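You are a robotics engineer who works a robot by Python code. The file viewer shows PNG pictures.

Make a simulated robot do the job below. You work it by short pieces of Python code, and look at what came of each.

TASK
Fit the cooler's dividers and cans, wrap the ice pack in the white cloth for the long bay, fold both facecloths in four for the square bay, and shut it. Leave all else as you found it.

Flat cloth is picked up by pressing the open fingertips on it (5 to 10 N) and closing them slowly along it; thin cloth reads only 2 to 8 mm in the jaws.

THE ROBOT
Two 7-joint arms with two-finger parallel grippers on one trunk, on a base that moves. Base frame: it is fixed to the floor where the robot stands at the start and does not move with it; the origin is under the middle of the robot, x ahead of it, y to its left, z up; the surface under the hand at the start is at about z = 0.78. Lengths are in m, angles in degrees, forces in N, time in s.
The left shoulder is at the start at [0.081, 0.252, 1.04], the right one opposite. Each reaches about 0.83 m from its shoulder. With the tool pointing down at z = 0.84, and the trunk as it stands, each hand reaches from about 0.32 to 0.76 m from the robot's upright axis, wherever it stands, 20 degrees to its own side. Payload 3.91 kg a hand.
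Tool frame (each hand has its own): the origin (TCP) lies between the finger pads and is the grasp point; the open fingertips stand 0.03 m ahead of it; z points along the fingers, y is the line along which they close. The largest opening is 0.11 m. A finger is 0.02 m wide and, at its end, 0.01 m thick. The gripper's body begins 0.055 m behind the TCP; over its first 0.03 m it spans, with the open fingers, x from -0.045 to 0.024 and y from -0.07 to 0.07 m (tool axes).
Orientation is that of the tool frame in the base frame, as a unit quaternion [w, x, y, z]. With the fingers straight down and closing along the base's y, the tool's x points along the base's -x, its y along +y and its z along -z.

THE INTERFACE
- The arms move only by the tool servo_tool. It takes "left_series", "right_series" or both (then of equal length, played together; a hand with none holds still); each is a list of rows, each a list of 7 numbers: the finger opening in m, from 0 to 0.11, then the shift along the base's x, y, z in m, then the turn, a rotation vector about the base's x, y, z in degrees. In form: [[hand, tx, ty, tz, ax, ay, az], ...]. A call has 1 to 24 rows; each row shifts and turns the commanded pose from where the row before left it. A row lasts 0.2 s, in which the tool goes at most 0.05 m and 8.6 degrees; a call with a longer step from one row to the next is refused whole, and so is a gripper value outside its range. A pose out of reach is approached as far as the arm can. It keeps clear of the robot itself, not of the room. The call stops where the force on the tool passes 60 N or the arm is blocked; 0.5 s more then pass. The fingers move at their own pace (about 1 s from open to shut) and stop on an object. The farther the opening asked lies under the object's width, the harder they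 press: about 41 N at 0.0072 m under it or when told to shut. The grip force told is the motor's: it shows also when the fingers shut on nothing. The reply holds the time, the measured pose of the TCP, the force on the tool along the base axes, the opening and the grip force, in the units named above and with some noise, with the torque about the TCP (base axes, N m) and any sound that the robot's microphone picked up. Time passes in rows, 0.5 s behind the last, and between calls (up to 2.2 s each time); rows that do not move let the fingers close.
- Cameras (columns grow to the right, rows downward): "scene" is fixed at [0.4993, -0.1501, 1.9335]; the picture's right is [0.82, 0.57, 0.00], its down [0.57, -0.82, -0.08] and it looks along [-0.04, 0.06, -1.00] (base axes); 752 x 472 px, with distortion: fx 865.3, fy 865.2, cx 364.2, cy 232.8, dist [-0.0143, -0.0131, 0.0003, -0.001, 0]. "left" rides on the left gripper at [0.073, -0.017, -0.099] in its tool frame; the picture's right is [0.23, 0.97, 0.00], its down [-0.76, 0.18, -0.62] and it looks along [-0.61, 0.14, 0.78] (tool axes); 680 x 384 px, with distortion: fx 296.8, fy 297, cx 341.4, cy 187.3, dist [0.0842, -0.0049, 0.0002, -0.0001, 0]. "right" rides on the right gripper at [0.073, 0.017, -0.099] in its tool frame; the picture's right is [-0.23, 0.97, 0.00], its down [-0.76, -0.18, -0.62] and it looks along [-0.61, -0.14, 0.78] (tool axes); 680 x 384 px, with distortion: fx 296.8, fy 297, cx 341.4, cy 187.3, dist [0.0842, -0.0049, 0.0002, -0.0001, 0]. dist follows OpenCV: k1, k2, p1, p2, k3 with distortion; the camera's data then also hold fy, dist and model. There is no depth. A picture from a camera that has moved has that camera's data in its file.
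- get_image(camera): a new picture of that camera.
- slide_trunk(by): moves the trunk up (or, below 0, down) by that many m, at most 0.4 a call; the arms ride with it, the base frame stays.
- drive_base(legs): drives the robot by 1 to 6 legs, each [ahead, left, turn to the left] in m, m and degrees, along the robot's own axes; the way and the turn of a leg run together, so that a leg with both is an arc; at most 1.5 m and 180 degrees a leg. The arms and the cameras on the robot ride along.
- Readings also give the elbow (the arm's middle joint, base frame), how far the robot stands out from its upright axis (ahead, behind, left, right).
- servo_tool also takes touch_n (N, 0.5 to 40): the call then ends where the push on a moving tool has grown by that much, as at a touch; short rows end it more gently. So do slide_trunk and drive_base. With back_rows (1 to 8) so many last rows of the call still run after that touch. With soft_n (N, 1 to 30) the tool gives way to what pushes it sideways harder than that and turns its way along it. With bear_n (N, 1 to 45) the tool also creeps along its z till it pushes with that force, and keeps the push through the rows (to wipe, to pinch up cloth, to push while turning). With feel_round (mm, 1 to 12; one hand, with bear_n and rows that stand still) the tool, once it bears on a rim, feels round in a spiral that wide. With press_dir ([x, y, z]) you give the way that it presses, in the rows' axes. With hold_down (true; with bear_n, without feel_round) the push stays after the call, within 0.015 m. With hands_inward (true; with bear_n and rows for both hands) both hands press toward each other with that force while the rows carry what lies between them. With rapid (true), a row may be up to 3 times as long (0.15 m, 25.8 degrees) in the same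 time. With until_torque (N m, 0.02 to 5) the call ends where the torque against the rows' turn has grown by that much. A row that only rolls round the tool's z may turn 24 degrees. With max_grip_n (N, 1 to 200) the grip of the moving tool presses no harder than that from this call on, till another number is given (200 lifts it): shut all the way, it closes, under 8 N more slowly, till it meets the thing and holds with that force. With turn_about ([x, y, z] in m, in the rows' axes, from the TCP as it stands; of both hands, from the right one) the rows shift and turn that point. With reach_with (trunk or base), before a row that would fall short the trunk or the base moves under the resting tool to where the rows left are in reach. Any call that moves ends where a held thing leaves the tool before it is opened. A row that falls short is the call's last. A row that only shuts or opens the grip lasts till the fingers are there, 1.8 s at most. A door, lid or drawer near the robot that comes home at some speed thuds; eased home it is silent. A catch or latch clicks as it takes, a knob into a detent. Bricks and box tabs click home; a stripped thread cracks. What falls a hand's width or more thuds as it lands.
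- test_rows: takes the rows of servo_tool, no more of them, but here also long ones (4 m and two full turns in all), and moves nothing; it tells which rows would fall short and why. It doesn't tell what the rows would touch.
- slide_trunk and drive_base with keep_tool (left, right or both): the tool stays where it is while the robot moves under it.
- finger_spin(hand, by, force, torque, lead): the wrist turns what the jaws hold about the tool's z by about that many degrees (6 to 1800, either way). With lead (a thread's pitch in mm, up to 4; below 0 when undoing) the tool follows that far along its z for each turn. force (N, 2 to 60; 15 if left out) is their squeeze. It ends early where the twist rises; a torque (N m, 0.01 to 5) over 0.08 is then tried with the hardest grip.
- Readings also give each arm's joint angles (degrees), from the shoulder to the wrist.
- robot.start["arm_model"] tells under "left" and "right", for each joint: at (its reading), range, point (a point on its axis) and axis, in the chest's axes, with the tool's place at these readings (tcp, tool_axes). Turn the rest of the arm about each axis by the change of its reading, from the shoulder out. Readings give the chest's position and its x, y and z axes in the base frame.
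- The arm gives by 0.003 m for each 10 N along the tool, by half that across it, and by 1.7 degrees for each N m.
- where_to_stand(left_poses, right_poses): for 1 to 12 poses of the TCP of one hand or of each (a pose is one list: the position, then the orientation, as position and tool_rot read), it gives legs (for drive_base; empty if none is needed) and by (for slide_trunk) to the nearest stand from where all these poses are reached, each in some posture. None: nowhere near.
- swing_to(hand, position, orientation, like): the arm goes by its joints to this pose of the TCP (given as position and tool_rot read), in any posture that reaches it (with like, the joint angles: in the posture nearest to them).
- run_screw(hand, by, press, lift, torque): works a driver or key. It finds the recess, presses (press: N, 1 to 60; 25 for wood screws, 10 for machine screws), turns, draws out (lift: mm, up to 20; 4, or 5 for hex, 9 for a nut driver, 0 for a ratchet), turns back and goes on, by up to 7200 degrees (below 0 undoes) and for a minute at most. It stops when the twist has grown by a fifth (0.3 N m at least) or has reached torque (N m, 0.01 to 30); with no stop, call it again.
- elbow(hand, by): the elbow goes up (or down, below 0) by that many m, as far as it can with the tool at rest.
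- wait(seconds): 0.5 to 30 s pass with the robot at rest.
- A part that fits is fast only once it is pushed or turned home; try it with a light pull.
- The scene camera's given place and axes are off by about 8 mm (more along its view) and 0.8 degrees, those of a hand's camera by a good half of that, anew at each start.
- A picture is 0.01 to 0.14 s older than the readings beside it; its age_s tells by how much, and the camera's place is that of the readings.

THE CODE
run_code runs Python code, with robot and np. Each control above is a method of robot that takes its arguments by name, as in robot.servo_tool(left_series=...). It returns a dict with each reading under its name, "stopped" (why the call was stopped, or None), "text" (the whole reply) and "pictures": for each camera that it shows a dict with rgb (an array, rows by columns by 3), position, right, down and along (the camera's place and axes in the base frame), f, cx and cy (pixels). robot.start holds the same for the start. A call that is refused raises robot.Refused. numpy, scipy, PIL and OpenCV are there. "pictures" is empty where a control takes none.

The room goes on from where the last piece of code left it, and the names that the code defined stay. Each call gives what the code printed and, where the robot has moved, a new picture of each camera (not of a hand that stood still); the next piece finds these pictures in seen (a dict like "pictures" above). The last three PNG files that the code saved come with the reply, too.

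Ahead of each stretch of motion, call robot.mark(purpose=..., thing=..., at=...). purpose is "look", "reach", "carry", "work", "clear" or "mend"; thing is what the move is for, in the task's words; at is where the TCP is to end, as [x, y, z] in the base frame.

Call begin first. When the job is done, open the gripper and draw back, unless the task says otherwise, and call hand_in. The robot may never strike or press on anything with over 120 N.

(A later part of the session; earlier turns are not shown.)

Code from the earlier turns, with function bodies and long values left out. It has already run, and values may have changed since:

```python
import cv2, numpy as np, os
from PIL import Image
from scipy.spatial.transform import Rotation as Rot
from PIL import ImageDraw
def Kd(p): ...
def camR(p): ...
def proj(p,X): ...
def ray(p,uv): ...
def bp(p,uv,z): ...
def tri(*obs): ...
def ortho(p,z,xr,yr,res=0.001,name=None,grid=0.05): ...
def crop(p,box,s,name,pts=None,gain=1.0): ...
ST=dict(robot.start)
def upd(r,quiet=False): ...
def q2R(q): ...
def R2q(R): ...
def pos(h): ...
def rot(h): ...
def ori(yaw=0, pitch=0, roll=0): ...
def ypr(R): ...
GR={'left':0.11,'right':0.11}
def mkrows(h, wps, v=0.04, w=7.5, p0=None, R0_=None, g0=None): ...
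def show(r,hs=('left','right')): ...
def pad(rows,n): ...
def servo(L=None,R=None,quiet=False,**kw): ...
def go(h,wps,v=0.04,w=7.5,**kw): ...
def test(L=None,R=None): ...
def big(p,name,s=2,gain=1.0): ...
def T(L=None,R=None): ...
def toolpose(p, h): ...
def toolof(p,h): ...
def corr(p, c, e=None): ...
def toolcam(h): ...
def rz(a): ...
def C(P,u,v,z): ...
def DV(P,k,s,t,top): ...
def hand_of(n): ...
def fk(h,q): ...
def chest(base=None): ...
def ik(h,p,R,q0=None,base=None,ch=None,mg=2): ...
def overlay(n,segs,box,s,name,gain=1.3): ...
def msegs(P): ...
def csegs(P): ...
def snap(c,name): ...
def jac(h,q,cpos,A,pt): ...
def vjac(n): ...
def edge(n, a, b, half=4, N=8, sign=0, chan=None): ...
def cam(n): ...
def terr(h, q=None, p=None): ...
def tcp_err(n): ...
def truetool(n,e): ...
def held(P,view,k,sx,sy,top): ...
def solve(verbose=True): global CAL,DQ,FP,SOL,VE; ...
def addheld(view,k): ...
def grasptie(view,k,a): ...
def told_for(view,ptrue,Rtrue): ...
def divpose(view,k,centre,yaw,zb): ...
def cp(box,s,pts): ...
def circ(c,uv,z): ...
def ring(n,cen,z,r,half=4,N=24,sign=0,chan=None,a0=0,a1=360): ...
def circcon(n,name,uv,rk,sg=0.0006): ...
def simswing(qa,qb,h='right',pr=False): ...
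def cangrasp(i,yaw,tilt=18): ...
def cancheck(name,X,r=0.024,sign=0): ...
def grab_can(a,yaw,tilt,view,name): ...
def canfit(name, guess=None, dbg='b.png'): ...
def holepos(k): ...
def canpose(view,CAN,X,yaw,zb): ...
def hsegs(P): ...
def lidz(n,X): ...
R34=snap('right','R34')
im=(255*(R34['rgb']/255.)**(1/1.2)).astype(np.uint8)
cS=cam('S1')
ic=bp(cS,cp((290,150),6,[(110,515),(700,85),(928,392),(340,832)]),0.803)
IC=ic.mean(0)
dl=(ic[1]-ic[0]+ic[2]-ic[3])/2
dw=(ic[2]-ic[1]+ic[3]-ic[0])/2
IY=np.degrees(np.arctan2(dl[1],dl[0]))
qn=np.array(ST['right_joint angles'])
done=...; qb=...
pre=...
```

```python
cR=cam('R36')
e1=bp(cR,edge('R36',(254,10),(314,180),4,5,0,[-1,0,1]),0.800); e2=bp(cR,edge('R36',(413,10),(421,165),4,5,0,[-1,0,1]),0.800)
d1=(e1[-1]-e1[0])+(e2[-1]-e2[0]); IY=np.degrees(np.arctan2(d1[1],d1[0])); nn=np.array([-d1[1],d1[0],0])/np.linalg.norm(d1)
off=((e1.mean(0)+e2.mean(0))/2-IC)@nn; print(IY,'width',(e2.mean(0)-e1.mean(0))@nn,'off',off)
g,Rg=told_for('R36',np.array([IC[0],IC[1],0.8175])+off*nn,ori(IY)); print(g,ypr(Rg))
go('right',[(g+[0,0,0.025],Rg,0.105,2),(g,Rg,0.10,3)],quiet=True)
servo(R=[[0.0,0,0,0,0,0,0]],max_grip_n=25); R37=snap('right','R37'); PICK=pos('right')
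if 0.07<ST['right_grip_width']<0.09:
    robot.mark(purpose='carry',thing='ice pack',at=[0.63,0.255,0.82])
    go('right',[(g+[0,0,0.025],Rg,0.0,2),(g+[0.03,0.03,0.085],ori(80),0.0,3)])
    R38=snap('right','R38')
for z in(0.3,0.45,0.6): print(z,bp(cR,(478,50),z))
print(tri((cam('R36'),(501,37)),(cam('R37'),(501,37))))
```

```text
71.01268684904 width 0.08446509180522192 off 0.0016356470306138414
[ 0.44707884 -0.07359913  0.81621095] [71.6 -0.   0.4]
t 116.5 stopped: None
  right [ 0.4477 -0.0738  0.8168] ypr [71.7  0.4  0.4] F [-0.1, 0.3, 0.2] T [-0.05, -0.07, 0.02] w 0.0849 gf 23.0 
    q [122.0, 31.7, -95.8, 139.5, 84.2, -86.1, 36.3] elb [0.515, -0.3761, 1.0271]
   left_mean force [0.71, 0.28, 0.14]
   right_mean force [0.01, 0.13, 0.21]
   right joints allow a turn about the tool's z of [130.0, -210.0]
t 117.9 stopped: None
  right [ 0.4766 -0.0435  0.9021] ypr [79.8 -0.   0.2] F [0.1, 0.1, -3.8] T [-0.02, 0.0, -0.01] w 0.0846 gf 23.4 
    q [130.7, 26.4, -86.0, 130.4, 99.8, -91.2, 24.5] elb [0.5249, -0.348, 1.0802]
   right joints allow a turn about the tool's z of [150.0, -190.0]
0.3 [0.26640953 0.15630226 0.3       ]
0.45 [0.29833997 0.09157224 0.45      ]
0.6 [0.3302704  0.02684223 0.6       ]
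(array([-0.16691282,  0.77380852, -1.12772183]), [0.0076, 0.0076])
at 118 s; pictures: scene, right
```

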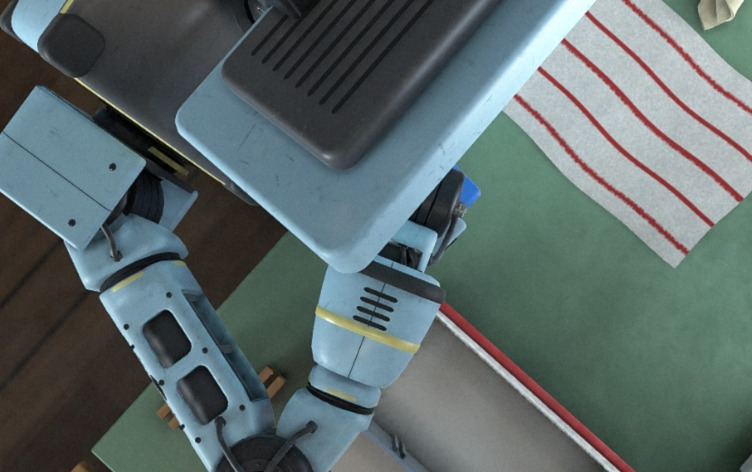

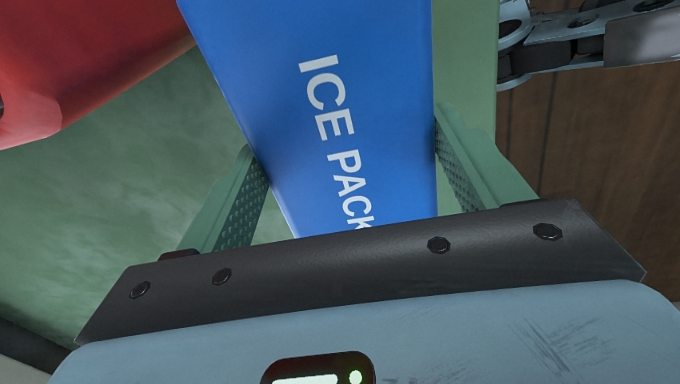

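```python
A0=-6.8
def TF(u,v,z=0): return rz(np.radians(A0))@np.array([u,v,z],float)
def FT(p): return rz(np.radians(-A0))@np.array(p,float)
def leg_to(u,v,hd=A0):
    b=ST['robot x, y, heading']; X=TF(u,v); th=np.radians(hd-b[2]); D=rz(-np.radians(b[2]))@np.array([X[0]-b[0],X[1]-b[1],0])
    d=rz(-th/2)@D/(np.sinc(th/2/np.pi)); return [float(d[0]),float(d[1]),float(np.degrees(th))]
def drive(u,v,hd=A0,**kw):
    lg=leg_to(u,v,hd); r=upd(robot.drive_base(legs=[lg],**kw)); show(r); b=ST['robot x, y, heading']; print('leg',np.round(lg,3),'base',b,'uv',np.round(FT([b[0],b[1],0]),4),'chest',ST['chest position']); return r
def orthoT(p,z,ur,vr,res,name,grid=0.05,gain=1.0,pts=None):
    us=np.arange(ur[1],ur[0],-res); vs=np.arange(vr[1],vr[0],-res); UU,VV=np.meshgrid(us,vs,indexing='ij')
    X=np.c_[UU.ravel(),VV.ravel(),np.full(UU.size,z)]@rz(np.radians(A0)).T
    uv=proj(p,X).astype(np.float32); im=cv2.remap(p['rgb'],uv[:,0].reshape(UU.shape),uv[:,1].reshape(UU.shape),cv2.INTER_CUBIC)
    if gain!=1: im=(255*(im/255.)**(1/gain)).astype(np.uint8)
    if name:
        I=Image.fromarray(im); D=ImageDraw.Draw(I,'RGBA')
        for x in np.arange(np.ceil(ur[0]/grid)*grid,ur[1],grid):
            r=(ur[1]-x)/res; D.line([(0,r),(I.width,r)],fill=(255,255,0,60)); D.text((2,r),f'{x:.2f}',fill=(255,255,0,255))
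        for y in np.arange(np.ceil(vr[0]/grid)*grid,vr[1],grid):
            c=(vr[1]-y)/res; D.line([(c,0),(c,I.height)],fill=(255,255,0,60)); D.text((c+2,2),f'{y:.2f}',fill=(255,255,0,255))
        for q in (pts or []):
            r=(ur[1]-q[0])/res; c=(vr[1]-q[1])/res; D.ellipse([c-4,r-4,c+4,r+4],outline=(255,0,255,255))
        I.save(name)
    return im
robot.mark(purpose='carry',thing='ice pack',at=[0.51,0.20,0.90])
drive(0.14,0.33)
L39=snap('left','L39'); S39=snap('scene','S39')
orthoT(cam('S1'),0.783,(0.35,0.85),(0.12,0.56),0.0006,'a.png'); orthoT(cam('L0'),0.783,(0.35,0.85),(0.12,0.56),0.0006,'b.png'); orthoT(cam('L1'),0.783,(0.35,0.85),(0.12,0.56),0.0006,'c.png')
```

```text
t 121.3 stopped: None
  left [0.61   1.0383 1.1499] ypr [113.1  41.8 -25.1] F [0.6, 0.0, 0.0] T [0.02, 0.07, 0.05] w 0.1101 gf 0.1 
    q [152.6, 87.6, -74.9, 83.5, 34.2, -111.6, 74.8] elb [0.3571, 0.875, 1.067]
  right [0.5061 0.2012 0.9016] ypr [73.  -0.   0.2] F [0.1, 0.3, -3.7] T [-0.04, 0.01, 0.0] w 0.0846 gf 22.8 
    q [130.7, 26.5, -86.0, 130.5, 99.6, -91.1, 24.6] elb [0.5179, -0.1079, 1.08]
leg [ 0.023  0.286 -6.7  ] base [0.1731, 0.3072, -6.9] uv [0.1355 0.3255 0.    ] chest [0.2387, 0.3017, 1.0503]
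at 121 s; pictures: scene, right, left, a.png, b.png, c.png
```

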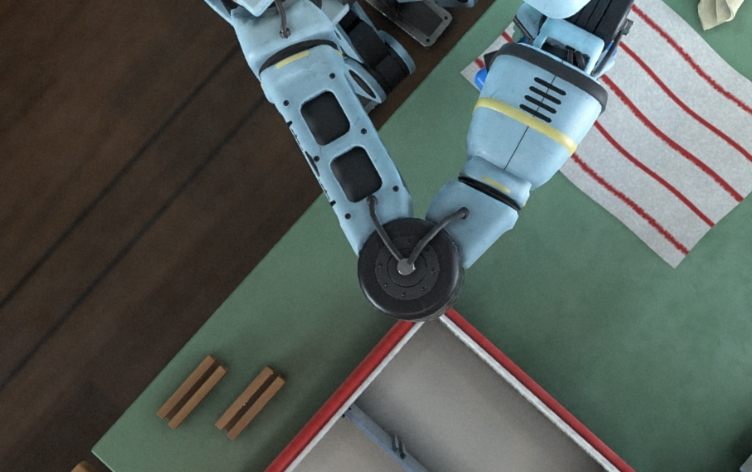

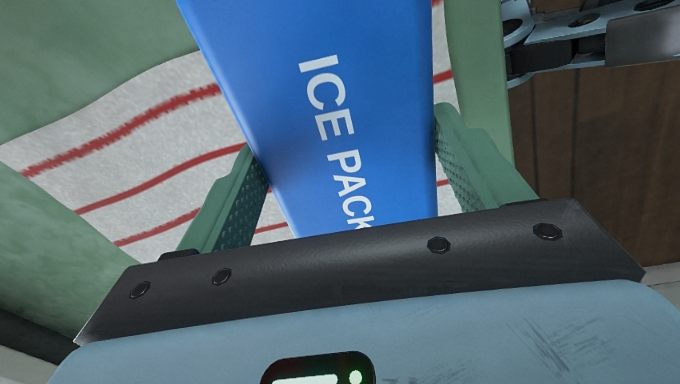

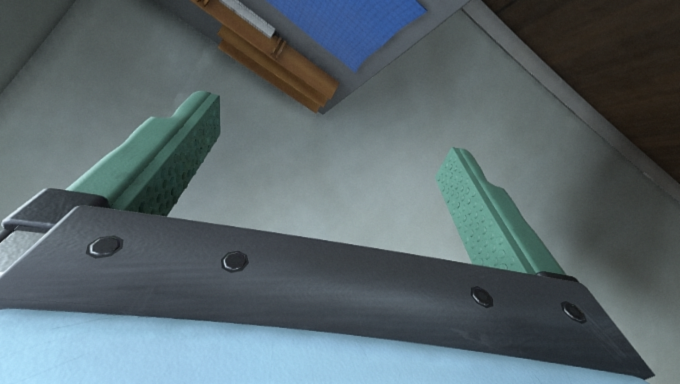

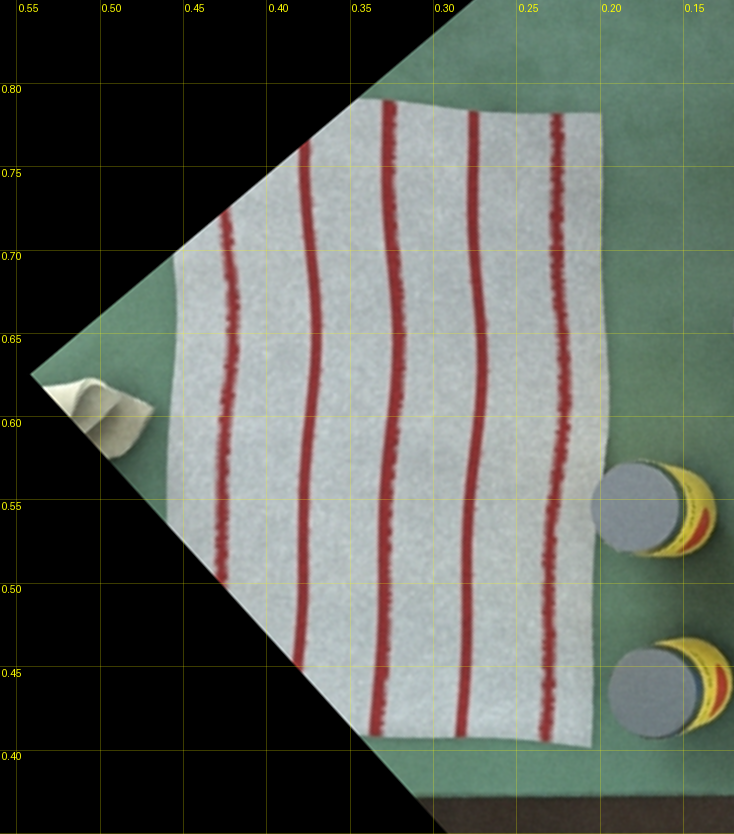

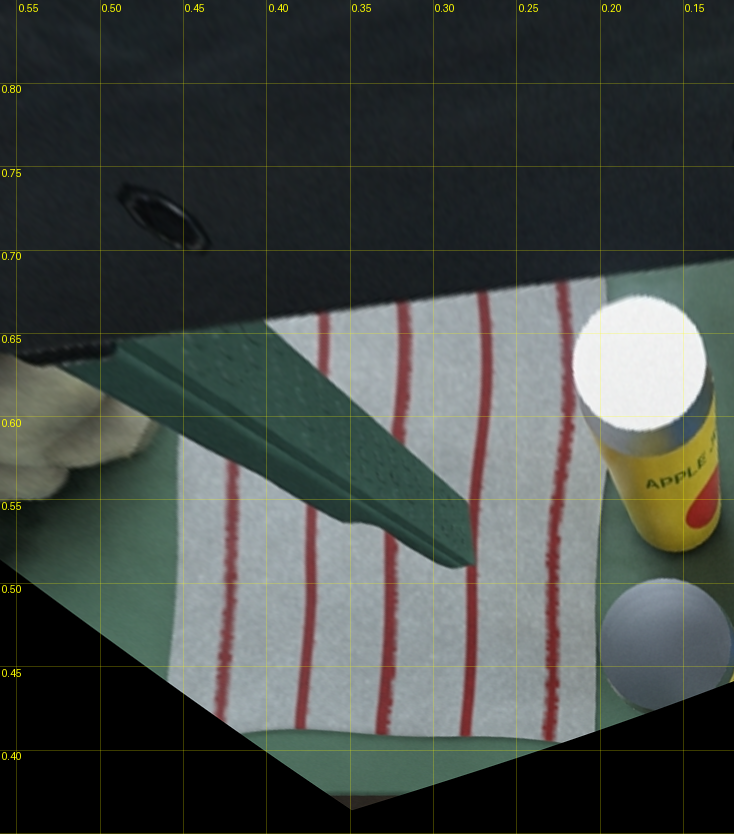

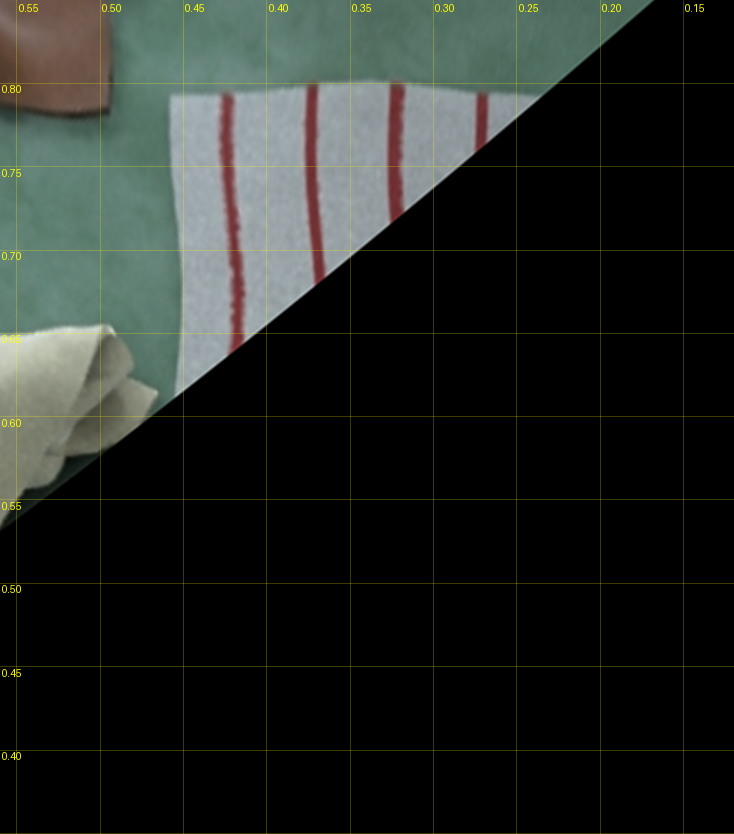

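```python
crop(L39,(180,0,440,120),6,'b.png',gain=1.3)
PU,PV=0.596,0.329
pp=TF(PU,PV,0.8175+0.012); Rp=ori(90+A0)
Rr=mkrows('right',[(pp+[-0.005,-0.005,0.035],Rp,0.0,4),(pp,Rp,0.0,2)])
Lr=mkrows('left',[(TF(0.55,1.0,1.12),ori(70,18,-5),0.11,6)]); print(T(Lr,Rr))
robot.mark(purpose='carry',thing='ice pack',at=TF(PU,PV,0.819).tolist())
servo(Lr,Rr)
r=servo(R=[[0,0,0,-0.006,0,0,0]]*3,touch_n=4); print('z',pos('right')[2],'pick',PICK[2])
L40=snap('left','L40'); big(L40,'a.png',gain=1.2)
```

```text
left hand would fall short: row 4, 5, 6 (row 4: joint 1, 6 at its end (1 is at the shoulder); short by 0.021 m and 7.0 degrees; another posture of the arm reaches the last pose; with reach_with the robot looks for a place from which the rows are in reach)
t 123.3 stopped: None
  left [0.6385 0.9842 1.134 ] ypr [ 89.   31.7 -12.5] F [0.5, 0.1, 0.1] T [0.0, 0.06, 0.03] w 0.1101 gf 0.1 
    q [170.7, 84.1, -94.4, 81.6, 53.0, -115.0, 68.6] elb [0.3679, 0.871, 1.0841]
  right [0.626  0.2508 0.8644] ypr [83.1  0.2  0. ] F [0.0, 0.2, -3.7] T [-0.04, 0.0, 0.0] w 0.0846 gf 22.7 
    q [125.5, 15.3, -89.5, 102.5, 92.0, -90.4, -2.6] elb [0.5452, -0.0482, 1.0501]
   left hand out of reach, approached as far as the arm can row 4 (row 4: joint 1, 6 at its end (1 is at the shoulder); short by 0.021 m and 7.0 degrees)
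   left joints allow a turn about the tool's z of [240.0, -100.0]
   right joints allow a turn about the tool's z of [170.0, -170.0]
t 124.5 stopped: None
  right [0.6256 0.2508 0.8465] ypr [83.1  0.2  0. ] F [0.1, 0.0, -3.7] T [-0.02, 0.02, 0.01] w 0.0846 gf 22.5 
    q [124.6, 15.4, -91.5, 102.7, 90.6, -88.4, -2.5] elb [0.545, -0.0482, 1.044]
   right joints allow a turn about the tool's z of [170.0, -170.0]
z 0.8465 pick 0.8168
at 125 s; pictures: scene, right, left, b.png, a.png
```

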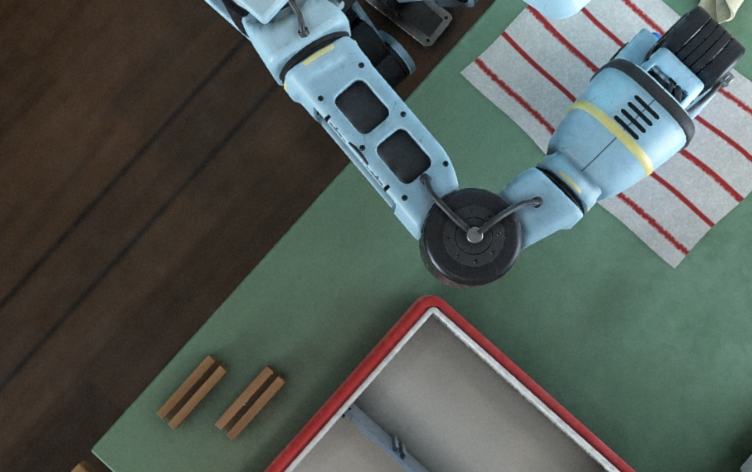

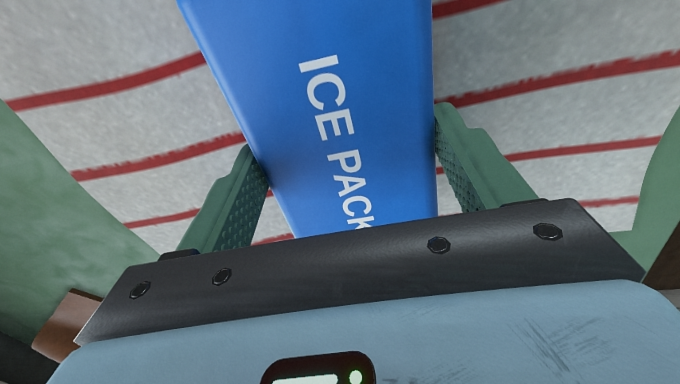

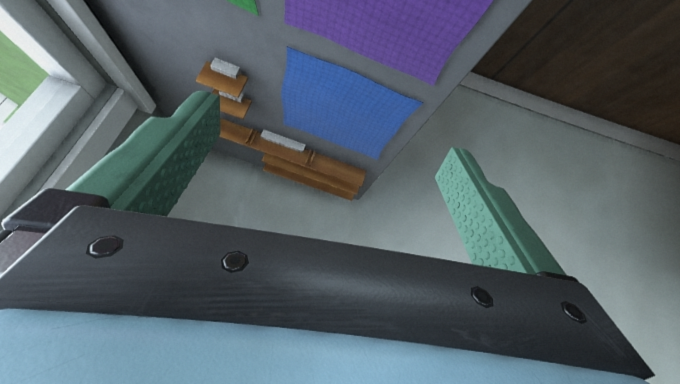

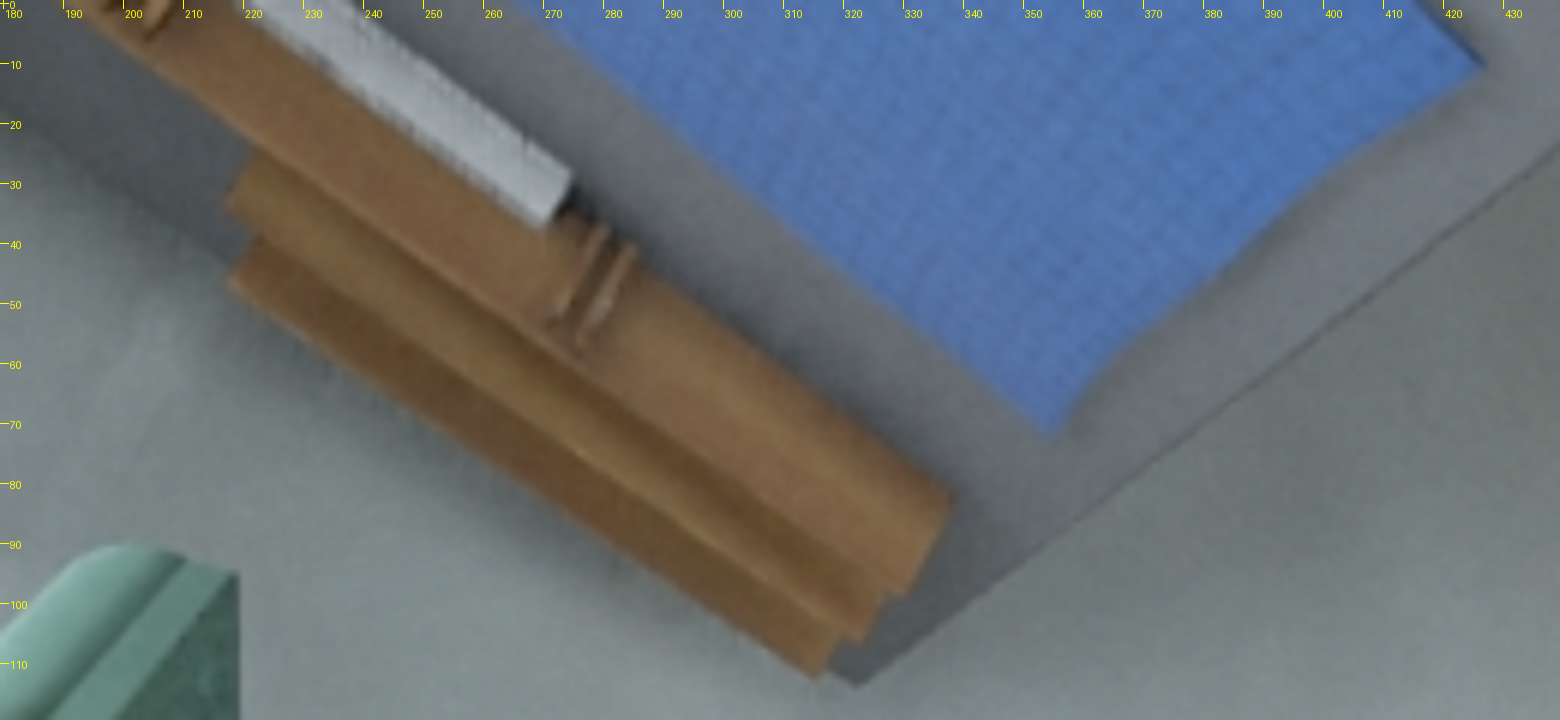

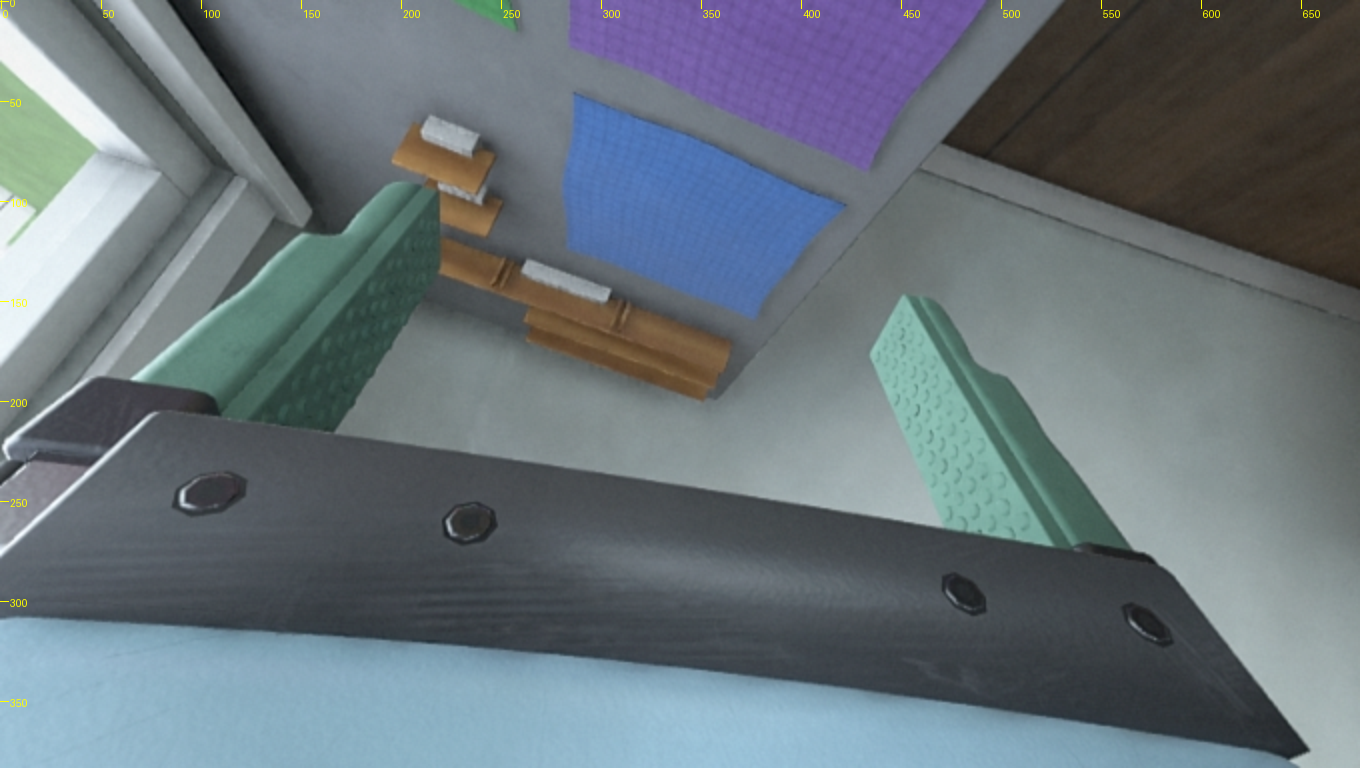

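```python
pp=TF(PU,PV,0.830)
go('right',[(pp,Rp,0.0,1)],quiet=True)
r=servo(R=[[0,0,0,-0.006,0,0,0]]*3,touch_n=4); print('z',pos('right')[2],'pick',PICK[2], terr('right')[:3], tcp_err('R37')[0])
```

```text
t 126.6 stopped: stopped in row 3 (right hand): the force on the tool changed by as much as was asked; the commanded pose now lies on the row's line, as far along as the tool got
  right [0.6307 0.2562 0.8175] ypr [83.   0.3  0. ] F [0.1, 0.1, -2.3] T [0.06, 0.01, 0.01] w 0.0846 gf 22.8 
    q [121.7, 14.2, -93.2, 100.7, 87.5, -86.4, -3.2] elb [0.5468, -0.041, 1.026]
   right joints allow a turn about the tool's z of [170.0, -160.0]
   stopped in row 3 (right hand) the force on the tool changed by as much as was asked; the commanded pose now lies on the row's line, as far along as the tool got
z 0.8175 pick 0.8168 [ 0.00312845 -0.00275095  0.00147646] [ 0.00340959 -0.0011462   0.00086251]
at 127 s; pictures: scene, right
```

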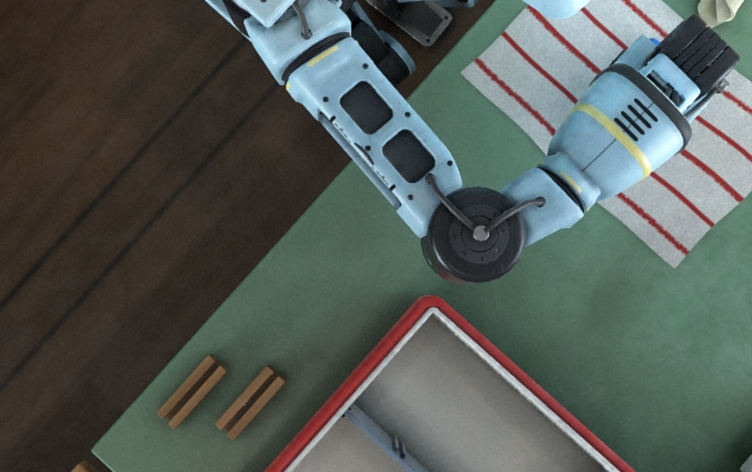

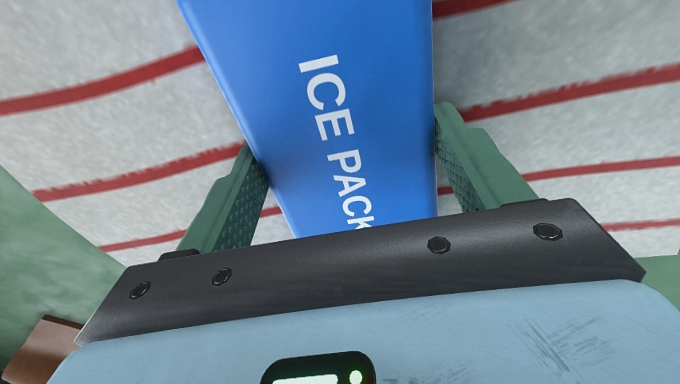

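```python
YR=90+A0; YL=-90+A0
def tilt_u(R,deg):
    # deg>0: the hand leans toward +u (fingers point back toward -u)
    return Rot.from_rotvec(TF(0,1,0)*deg,degrees=True)*R
def tilt_v(R,deg):
    return Rot.from_rotvec(TF(-1,0,0)*deg,degrees=True)*R
ZT=0.781
NU=0.407+0.006+0.02
hovR=TF(NU-0.002,0.243,0.865); hovL=TF(NU+0.003,0.421,0.865)
Pr=pos('right')
Rr=mkrows('right',[(None,None,0.108,2),(Pr+[0,0,0.05],None,0.108,2),(hovR+[0.03,0,0.02],ori(YR),0.04),(hovR,ori(YR),0.04,2)])
Lr=mkrows('left',[(TF(0.53,0.92,1.06),ori(45,15,0),0.08),(TF(0.48,0.68,0.99),ori(-30,5,0),0.04),(TF(0.445,0.46,0.91),ori(YL),0.04),(hovL,ori(YL),0.04,2)],v=0.048,w=8.5)
print(len(Rr),len(Lr))
Lt=mkrows('left',[(TF(0.53,0.92,1.06),ori(45,15,0),0.08),(TF(0.48,0.68,0.99),ori(-30,5,0),0.04),(TF(0.445,0.46,0.91),ori(YL),0.04),(hovL,ori(YL),0.04),(hovL-[0,0,0.055],None,0.04),(TF(0.55,0.421,0.91),tilt_u(ori(YL),20),0.04),(TF(0.65,0.421,0.85),tilt_u(ori(YL),35),0.04)],v=0.2,w=30)
Rt=mkrows('right',[(Pr+[0,0,0.05],None,0.108),(hovR+[0.03,0,0.02],ori(YR),0.04),(hovR,ori(YR),0.04)],v=0.2,w=30); Rt=pad(Rt,len(Lt)-3)+mkrows('right',[(hovR-[0,0,0.055],None,0.04),(TF(0.55,0.243,0.91),tilt_u(ori(YR),20),0.04),(TF(0.65,0.243,0.85),tilt_u(ori(YR),35),0.04)],v=0.2,w=30,p0=hovR,R0_=ori(YR))
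print(len(Lt),len(Rt),T(Lt,Rt))
```

```text
10 25
12 12 left hand would fall short: row 1, 2, 3, 4 (row 1: joint 1, 6 at its end (1 is at the shoulder); short by 0.068 m and 20.0 degrees; another posture of the arm reaches the last pose; with reach_with the robot looks for a place from which the rows are in reach)
at 127 s; pictures: scene
```

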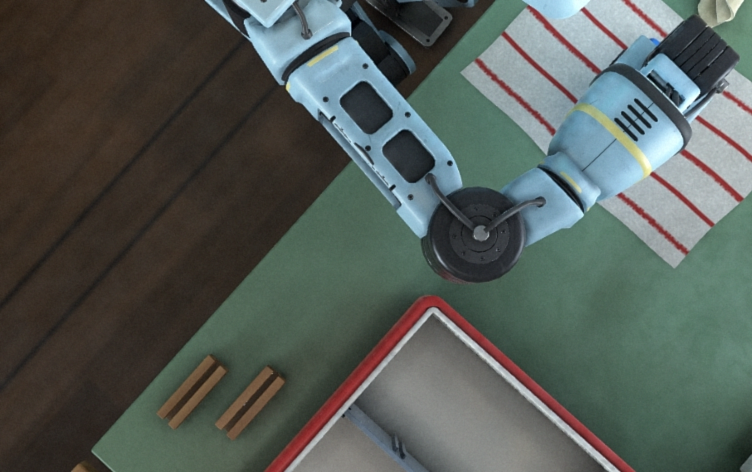

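```python
qn=np.array(ST['left_joint angles']); pb=TF(0.49,0.60,0.98); ob=ori(-62,3)
qb=ik('left',pb,ob,q0=[140,60,-88,125,100,-100,20]); print(qb); o=simswing(qn,qb[0],'left',pr=True)
robot.mark(purpose='clear',thing='ice pack',at=(Pr+[0,0,0.05]).tolist())
servo(R=Rr[:4],quiet=True)
robot.mark(purpose='reach',thing='white cloth',at=hovR.tolist())
servo(R=Rr[4:]); R41=snap('right','R41')
```

```text
(array([143.2,  68.5, -82.7, 135.6, 112.9, -99.4,  14.8]), 0.0, 0.0, array([0.459, 0.83 , 1.093]))
[[0.638 0.984 1.134 0.368 0.87  1.084 0.596 0.888 1.292]
 [0.665 0.937 1.135 0.376 0.867 1.089 0.607 0.847 1.292]
 [0.685 0.886 1.131 0.384 0.864 1.093 0.616 0.806 1.288]
 [0.698 0.833 1.121 0.393 0.861 1.095 0.621 0.765 1.281]
 [0.702 0.78  1.107 0.402 0.857 1.098 0.622 0.726 1.27 ]
 [0.698 0.728 1.089 0.411 0.853 1.099 0.619 0.689 1.257]
 [0.685 0.679 1.068 0.421 0.849 1.099 0.613 0.654 1.242]
 [0.664 0.634 1.045 0.43  0.845 1.099 0.603 0.622 1.225]
 [0.635 0.595 1.022 0.44  0.84  1.098 0.59  0.593 1.207]
 [0.599 0.562 1.    0.449 0.835 1.096 0.573 0.568 1.188]
 [0.558 0.538 0.98  0.459 0.83  1.093 0.553 0.546 1.17 ]]
t 129.9 stopped: None
  right [0.4563 0.1902 0.8655] ypr [83.4 -0.2 -0.3] F [0.1, 0.2, 0.0] T [-0.03, 0.03, 0.01] w 0.0597 gf 0.1 
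    q [125.6, 27.2, -88.3, 141.1, 93.1, -90.4, 23.7] elb [0.5179, -0.112, 1.0531]
   right joints allow a turn about the tool's z of [150.0, -190.0]
at 130 s; pictures: scene, right
```

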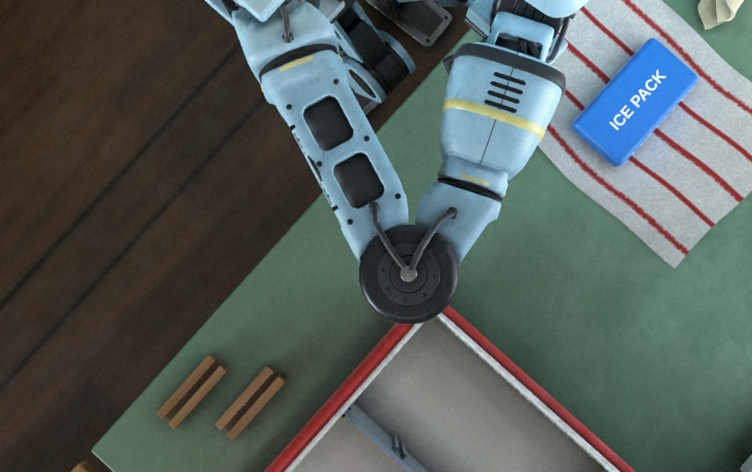

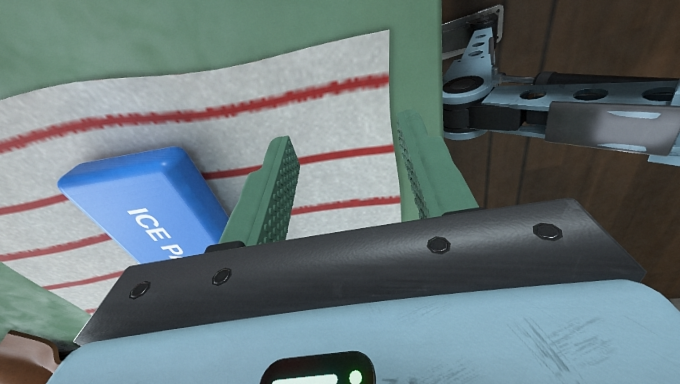

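```python
robot.mark(purpose='reach',thing='white cloth',at=hovL.tolist())
r=upd(robot.swing_to(hand='left',position=pb.tolist(),orientation=R2q(ob),like=qb[0].tolist())); show(r)
Lr=mkrows('left',[(TF(0.445,0.45,0.91),ori(YL+3),0.04),(hovL,ori(YL),0.04,2)]); t=T(Lr,None); print(t)
if 'every' in t:
    servo(L=Lr); L42=snap('left','L42'); R42=snap('right','R42'); S42=snap('scene','S42')
    orthoT(cam('L42'),0.782,(0.36,0.70),(0.16,0.50),0.0005,'a.png',pts=[FT(pos('left')),FT(pos('right'))]); orthoT(cam('R42'),0.782,(0.36,0.70),(0.16,0.50),0.0005,'b.png',pts=[FT(pos('left')),FT(pos('right'))])
    print(ST['right_grip_width'])
```

```text
t 132.6 stopped: None
  left [0.5571 0.5372 0.9799] ypr [-62.2   3.1  -0. ] F [0.3, 0.4, 0.2] T [-0.03, 0.05, 0.0] w 0.1101 gf 0.1 
    q [139.8, 68.2, -78.4, 135.7, 112.9, -100.8, 15.4] elb [0.4631, 0.829, 1.0851]
  right [0.4564 0.1901 0.8652] ypr [83.4 -0.1 -0.1] F [0.3, 0.2, 0.2] T [-0.03, 0.04, -0.01] w 0.0417 gf 0.1 
    q [126.8, 27.3, -88.5, 141.2, 93.9, -89.8, 23.7] elb [0.518, -0.112, 1.055]
every row is in reach
t 134.5 stopped: None
  left [0.4828 0.3662 0.8652] ypr [-96.6  -0.1   0.2] F [0.2, -0.3, -0.3] T [0.04, 0.02, 0.0] w 0.0405 gf 0.0 
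    q [127.8, 29.2, -90.3, 141.3, 93.4, -88.4, 22.1] elb [0.6029, 0.6502, 1.063]
   left joints allow a turn about the tool's z of [190.0, -150.0]
0.0417
at 134 s; pictures: scene, right, left, a.png, b.png
```

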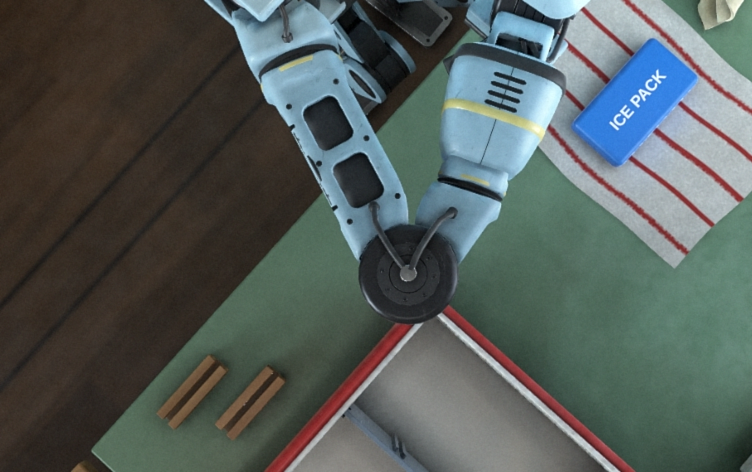

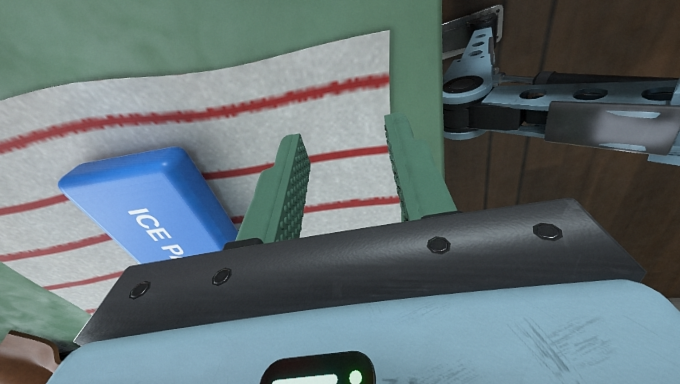

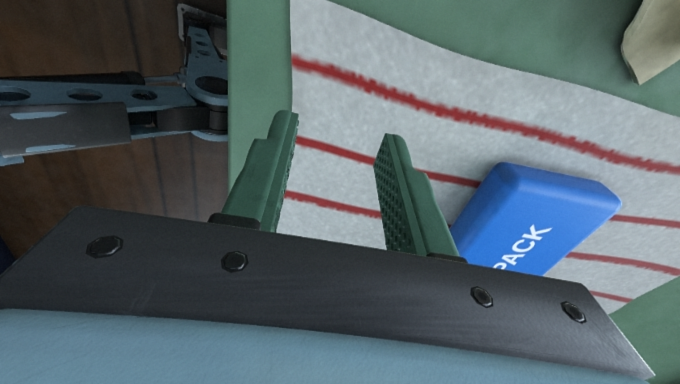

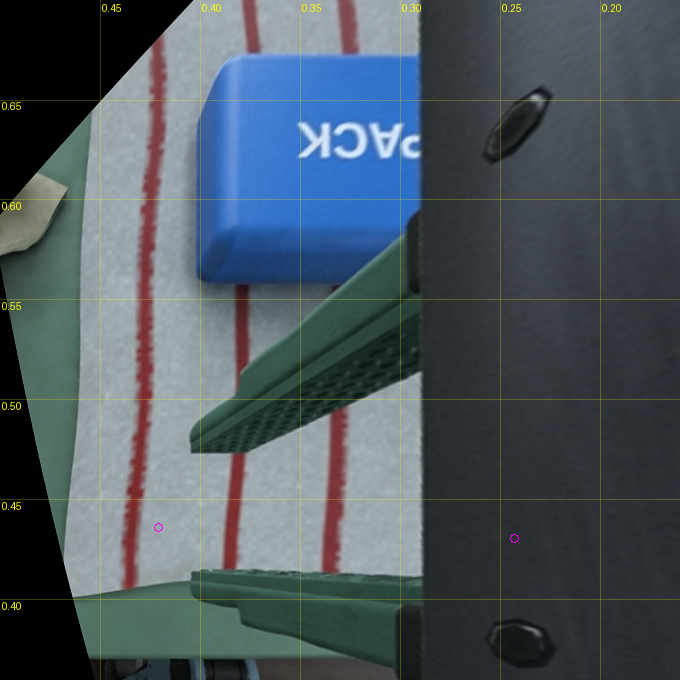

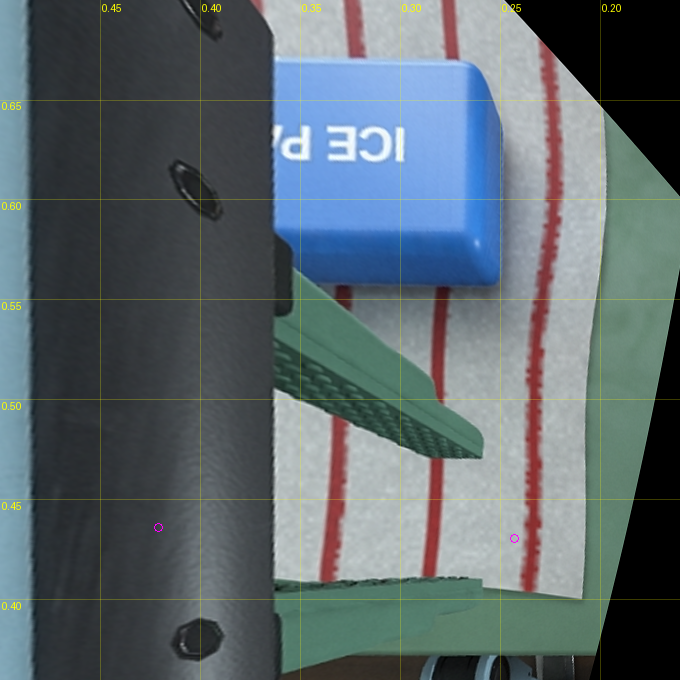

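```python
U_=TF(1,0,0); V_=TF(0,1,0); Z_=np.array([0,0,1.])
def both(wl,wr,v=0.04,w=7.5,check=True,**kw):
    # waypoint lists of equal length, kept in step
    L=[];R=[]; st={h:(pos(h),rot(h),GR[h]) for h in('left','right')}
    for a,b in zip(wl,wr):
        n=max(len(mkrows(h,[x],v,w,*st[h])) for h,x in(('left',a),('right',b)))
        for h,x,out in(('left',a,L),('right',b,R)):
            out+=mkrows(h,[tuple(x[:3])+(n,)],v,w,*st[h])
            st[h]=tuple(o if y is None else y for o,y in zip(st[h],x[:3]))
    if check=='only': return L,R
    if check and len(L)<=24:
        t=T(L,R)
        if 'every' not in t: print('NOT RUN',t); return None
    return servo(L,R,**kw)
def pinchrows(w0,dirv,step=0.004,still=2):
    rows=[[w0,0,0,0,0,0,0]]*still; w=w0
    while w-step>=0.012-1e-6:
        w-=step; d=dirv*step/2; rows=rows+[[round(w,4),float(d[0]),float(d[1]),0,0,0,0]]
    d=dirv*(w-0.003)/2
    return rows+[[0.0,float(d[0]),float(d[1]),0,0,0,0],[0.0,0,0,0,0,0,0]]
pl=pos('left').copy(); pr=pos('right').copy(); pl[2]=pr[2]=0.8155
robot.mark(purpose='reach',thing='white cloth',at=pr.tolist())
both([(pl+[0,0,0.012],None,0.04,1),(pl,None,0.04,1)],[(pr+[0,0,0.012],None,0.04,1),(pr,None,0.04,1)],v=0.045)
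robot.mark(purpose='work',thing='white cloth',at=(pr+0.018*U_-[0,0,0.004]).tolist())
rows=pinchrows(0.04,U_)
r=servo(rows,rows,bear_n=7,max_grip_n=200); print(r['text'][:1500])
L43=snap('left','L43'); R43=snap('right','R43')
```

```text
t 135.3 stopped: None
  left [0.4827 0.3673 0.8153] ypr [-96.6  -0.    0.2] F [0.3, -0.4, 0.0] T [0.06, 0.04, 0.01] w 0.0405 gf 0.1 
    q [121.8, 29.3, -96.6, 141.0, 83.1, -86.6, 22.1] elb [0.603, 0.6501, 1.028]
  right [0.4565 0.1904 0.815 ] ypr [83.4 -0.1 -0.1] F [0.2, 0.2, 0.1] T [-0.03, 0.03, 0.01] w 0.0417 gf 0.1 
    q [120.5, 27.2, -95.5, 140.7, 82.9, -87.8, 23.6] elb [0.5182, -0.1112, 1.0209]
   left joints allow a turn about the tool's z of [190.0, -150.0]
   right joints allow a turn about the tool's z of [150.0, -190.0]
t 137.7 stopped: None
  left [0.5003 0.3648 0.8126] ypr [-96.9   0.3  -0.2] F [-1.7, -1.5, 6.6] T [0.01, 0.11, 0.01] w 0.0069 gf 27.0 
    q [121.4, 30.5, -96.5, 137.8, 83.3, -85.9, 17.5] elb [0.6011, 0.6571, 1.0259]
  right [0.4741 0.1892 0.8103] ypr [83.7 -0.1  0.2] F [-2.2, 1.3, 9.9] T [0.02, 0.07, 0.02] w 0.0024 gf 10.7 
    q [120.0, 28.2, -95.7, 137.4, 82.7, -87.3, 19.0] elb [0.5151, -0.1159, 1.018]
   left joints allow a turn about the tool's z of [190.0, -150.0]
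   right joints allow a turn about the tool's z of [150.0, -190.0]
time_s: 137.7
left_position: [0.5003, 0.3648, 0.8126]
left_tool_rot: [0.0, 0.748, 0.663, -0.003]
left_ft_force: [-1.7, -1.5, 6.6]
left_wrist_torque: [0.01, 0.11, 0.01]
left_grip_width: 0.0069
left_finger_force: 27.0
left_joint angles: [121.4, 30.5, -96.5, 137.8, 83.3, -85.9, 17.5]
left_elbow: [0.6011, 0.6571, 1.0259]
right_position: [0.4741, 0.1892, 0.8103]
right_tool_rot: [-0.002, -0.667, 0.745, 0.001]
right_ft_force: [-2.2, 1.3, 9.9]
right_wrist_torque: [0.02, 0.07, 0.02]
right_grip_width: 0.0024
right_finger_force: 10.7
right_joint angles: [120.0, 28.2, -95.7, 137.4, 82.7, -87.3, 19.0]
right_elbow: [0.5151, -0.1159, 1.018]
left joints allow a turn about the tool's z of: [190.0, -150.0]
right joints allow a turn about the tool's z of: [150.0, -190.0]
trunk travel left (down, up): [-0.3, 0.214]
robot x, y, heading: [0.1732, 0.3074, -6.9]
stands out: [0.45, 0.32, 0.46, 0.45]
chest position: [0.2378, 0.302, 1.0514]
chest axes: [[0.8283, -0.0981, -0.5516], [0.1177, 0.9931, 0.0], [0.5478, -0.0649, 0.8341]]
at 138 s; pictures: scene, right, left
```

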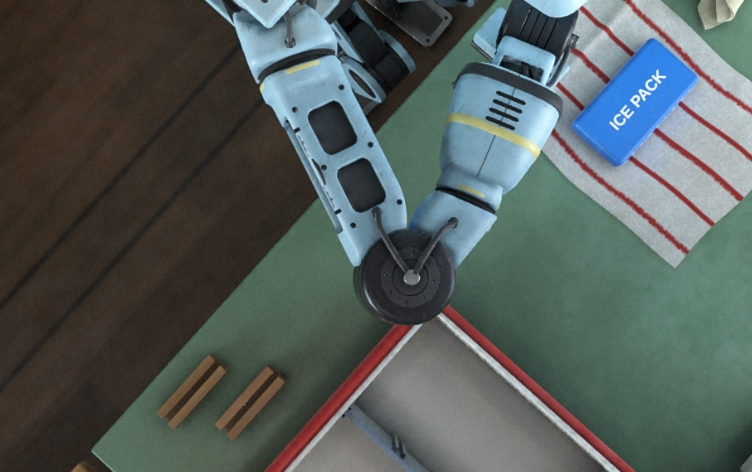

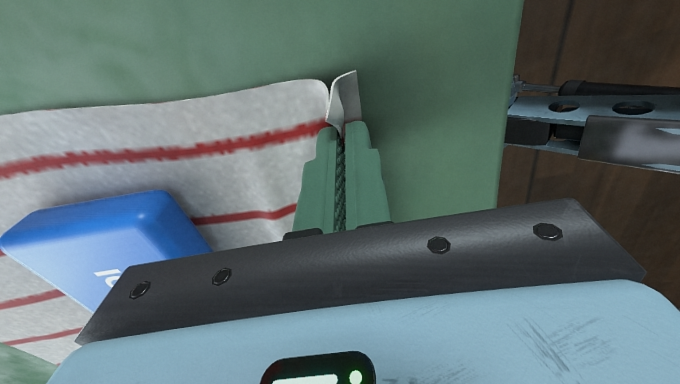

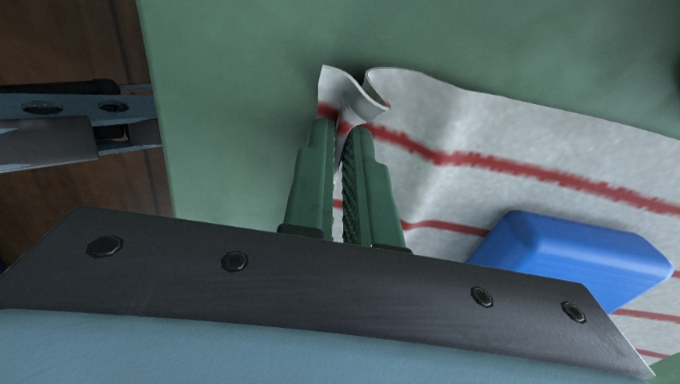

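```python
def tipwp(u,v,z,R,g,n=1): return (TF(u,v,z)-R.apply([0,0,0.03]),R,g,n)
vl=FT(pos('left'))[1]; vr=FT(pos('right'))[1]; print(FT(pos('left')),FT(pos('right')))
arc=[(0.456,0.800,0),(0.480,0.840,5),(0.520,0.868,12),(0.560,0.875,20),(0.600,0.862,28),(0.623,0.832,35)]
wl=[tipwp(u+0.002,vl,z+0.002,tilt_u(ori(YL),a),0.0) for u,z,a in arc]; wr=[tipwp(u-0.002,vr,z,tilt_u(ori(YR),a),0.0) for u,z,a in arc]
robot.mark(purpose='work',thing='white cloth',at=wr[-1][0].tolist())
r=both(wl,wr,v=0.022,w=5)
L44=snap('left','L44'); R44=snap('right','R44'); S44=snap('scene','S44')
```

```text
[0.45358688 0.42147132 0.8126    ] [0.44836292 0.2440044  0.8103    ]
t 141.2 stopped: None
  left [0.6878 0.3426 0.8558] ypr [-96.8  -0.4 -35.1] F [-0.6, -2.8, -0.6] T [0.05, 0.03, 0.01] w 0.0066 gf 27.2 
    q [122.5, 17.0, -93.2, 70.3, 118.9, -107.1, -33.0] elb [0.6181, 0.58, 1.031]
  right [0.6626 0.1663 0.8545] ypr [83.1 -0.  34.7] F [0.1, 2.5, 0.2] T [0.0, -0.07, -0.02] w 0.0024 gf 9.9 
    q [122.5, 16.6, -93.3, 71.4, 119.1, -105.8, -31.8] elb [0.5432, -0.0549, 1.0312]
   left joints allow a turn about the tool's z of [140.0, -230.0]
   right joints allow a turn about the tool's z of [230.0, -140.0]
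at 141 s; pictures: scene, right, left
```

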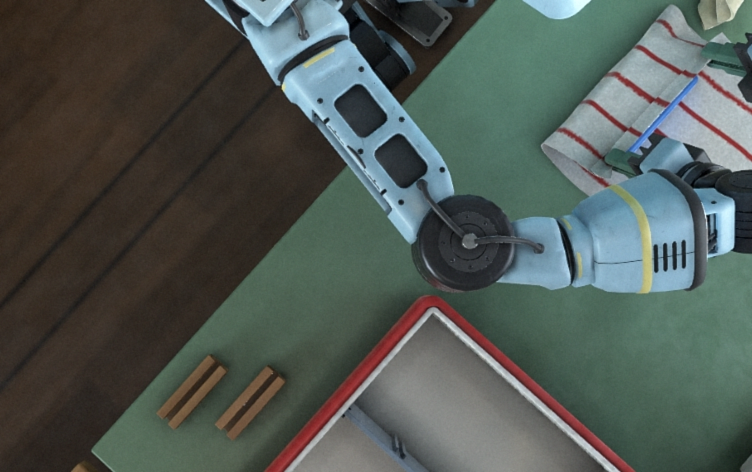

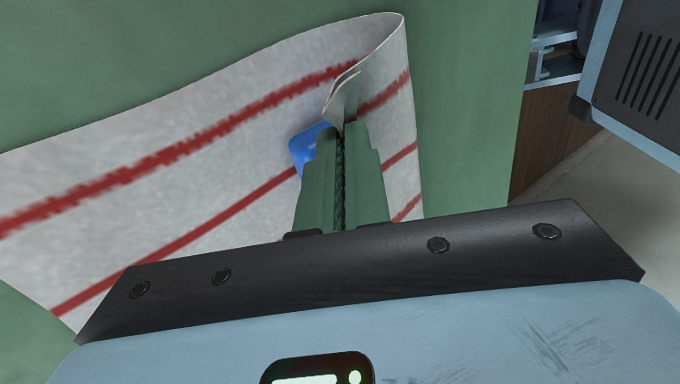

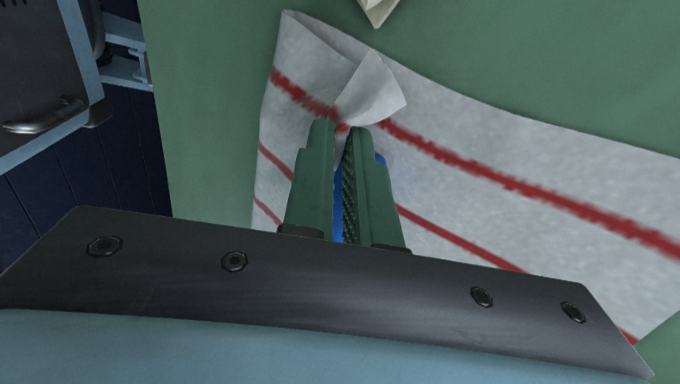

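```python
orthoT(cam('S44'),0.81,(0.45,0.80),(0.15,0.50),0.0004,'a.png')
crop(R44,(230,0,470,200),5,'b.png',gain=1.2); crop(L44,(220,0,460,200),5,'c.png',gain=1.2)
```

```text
at 141 s; pictures: a.png, b.png, c.png
```

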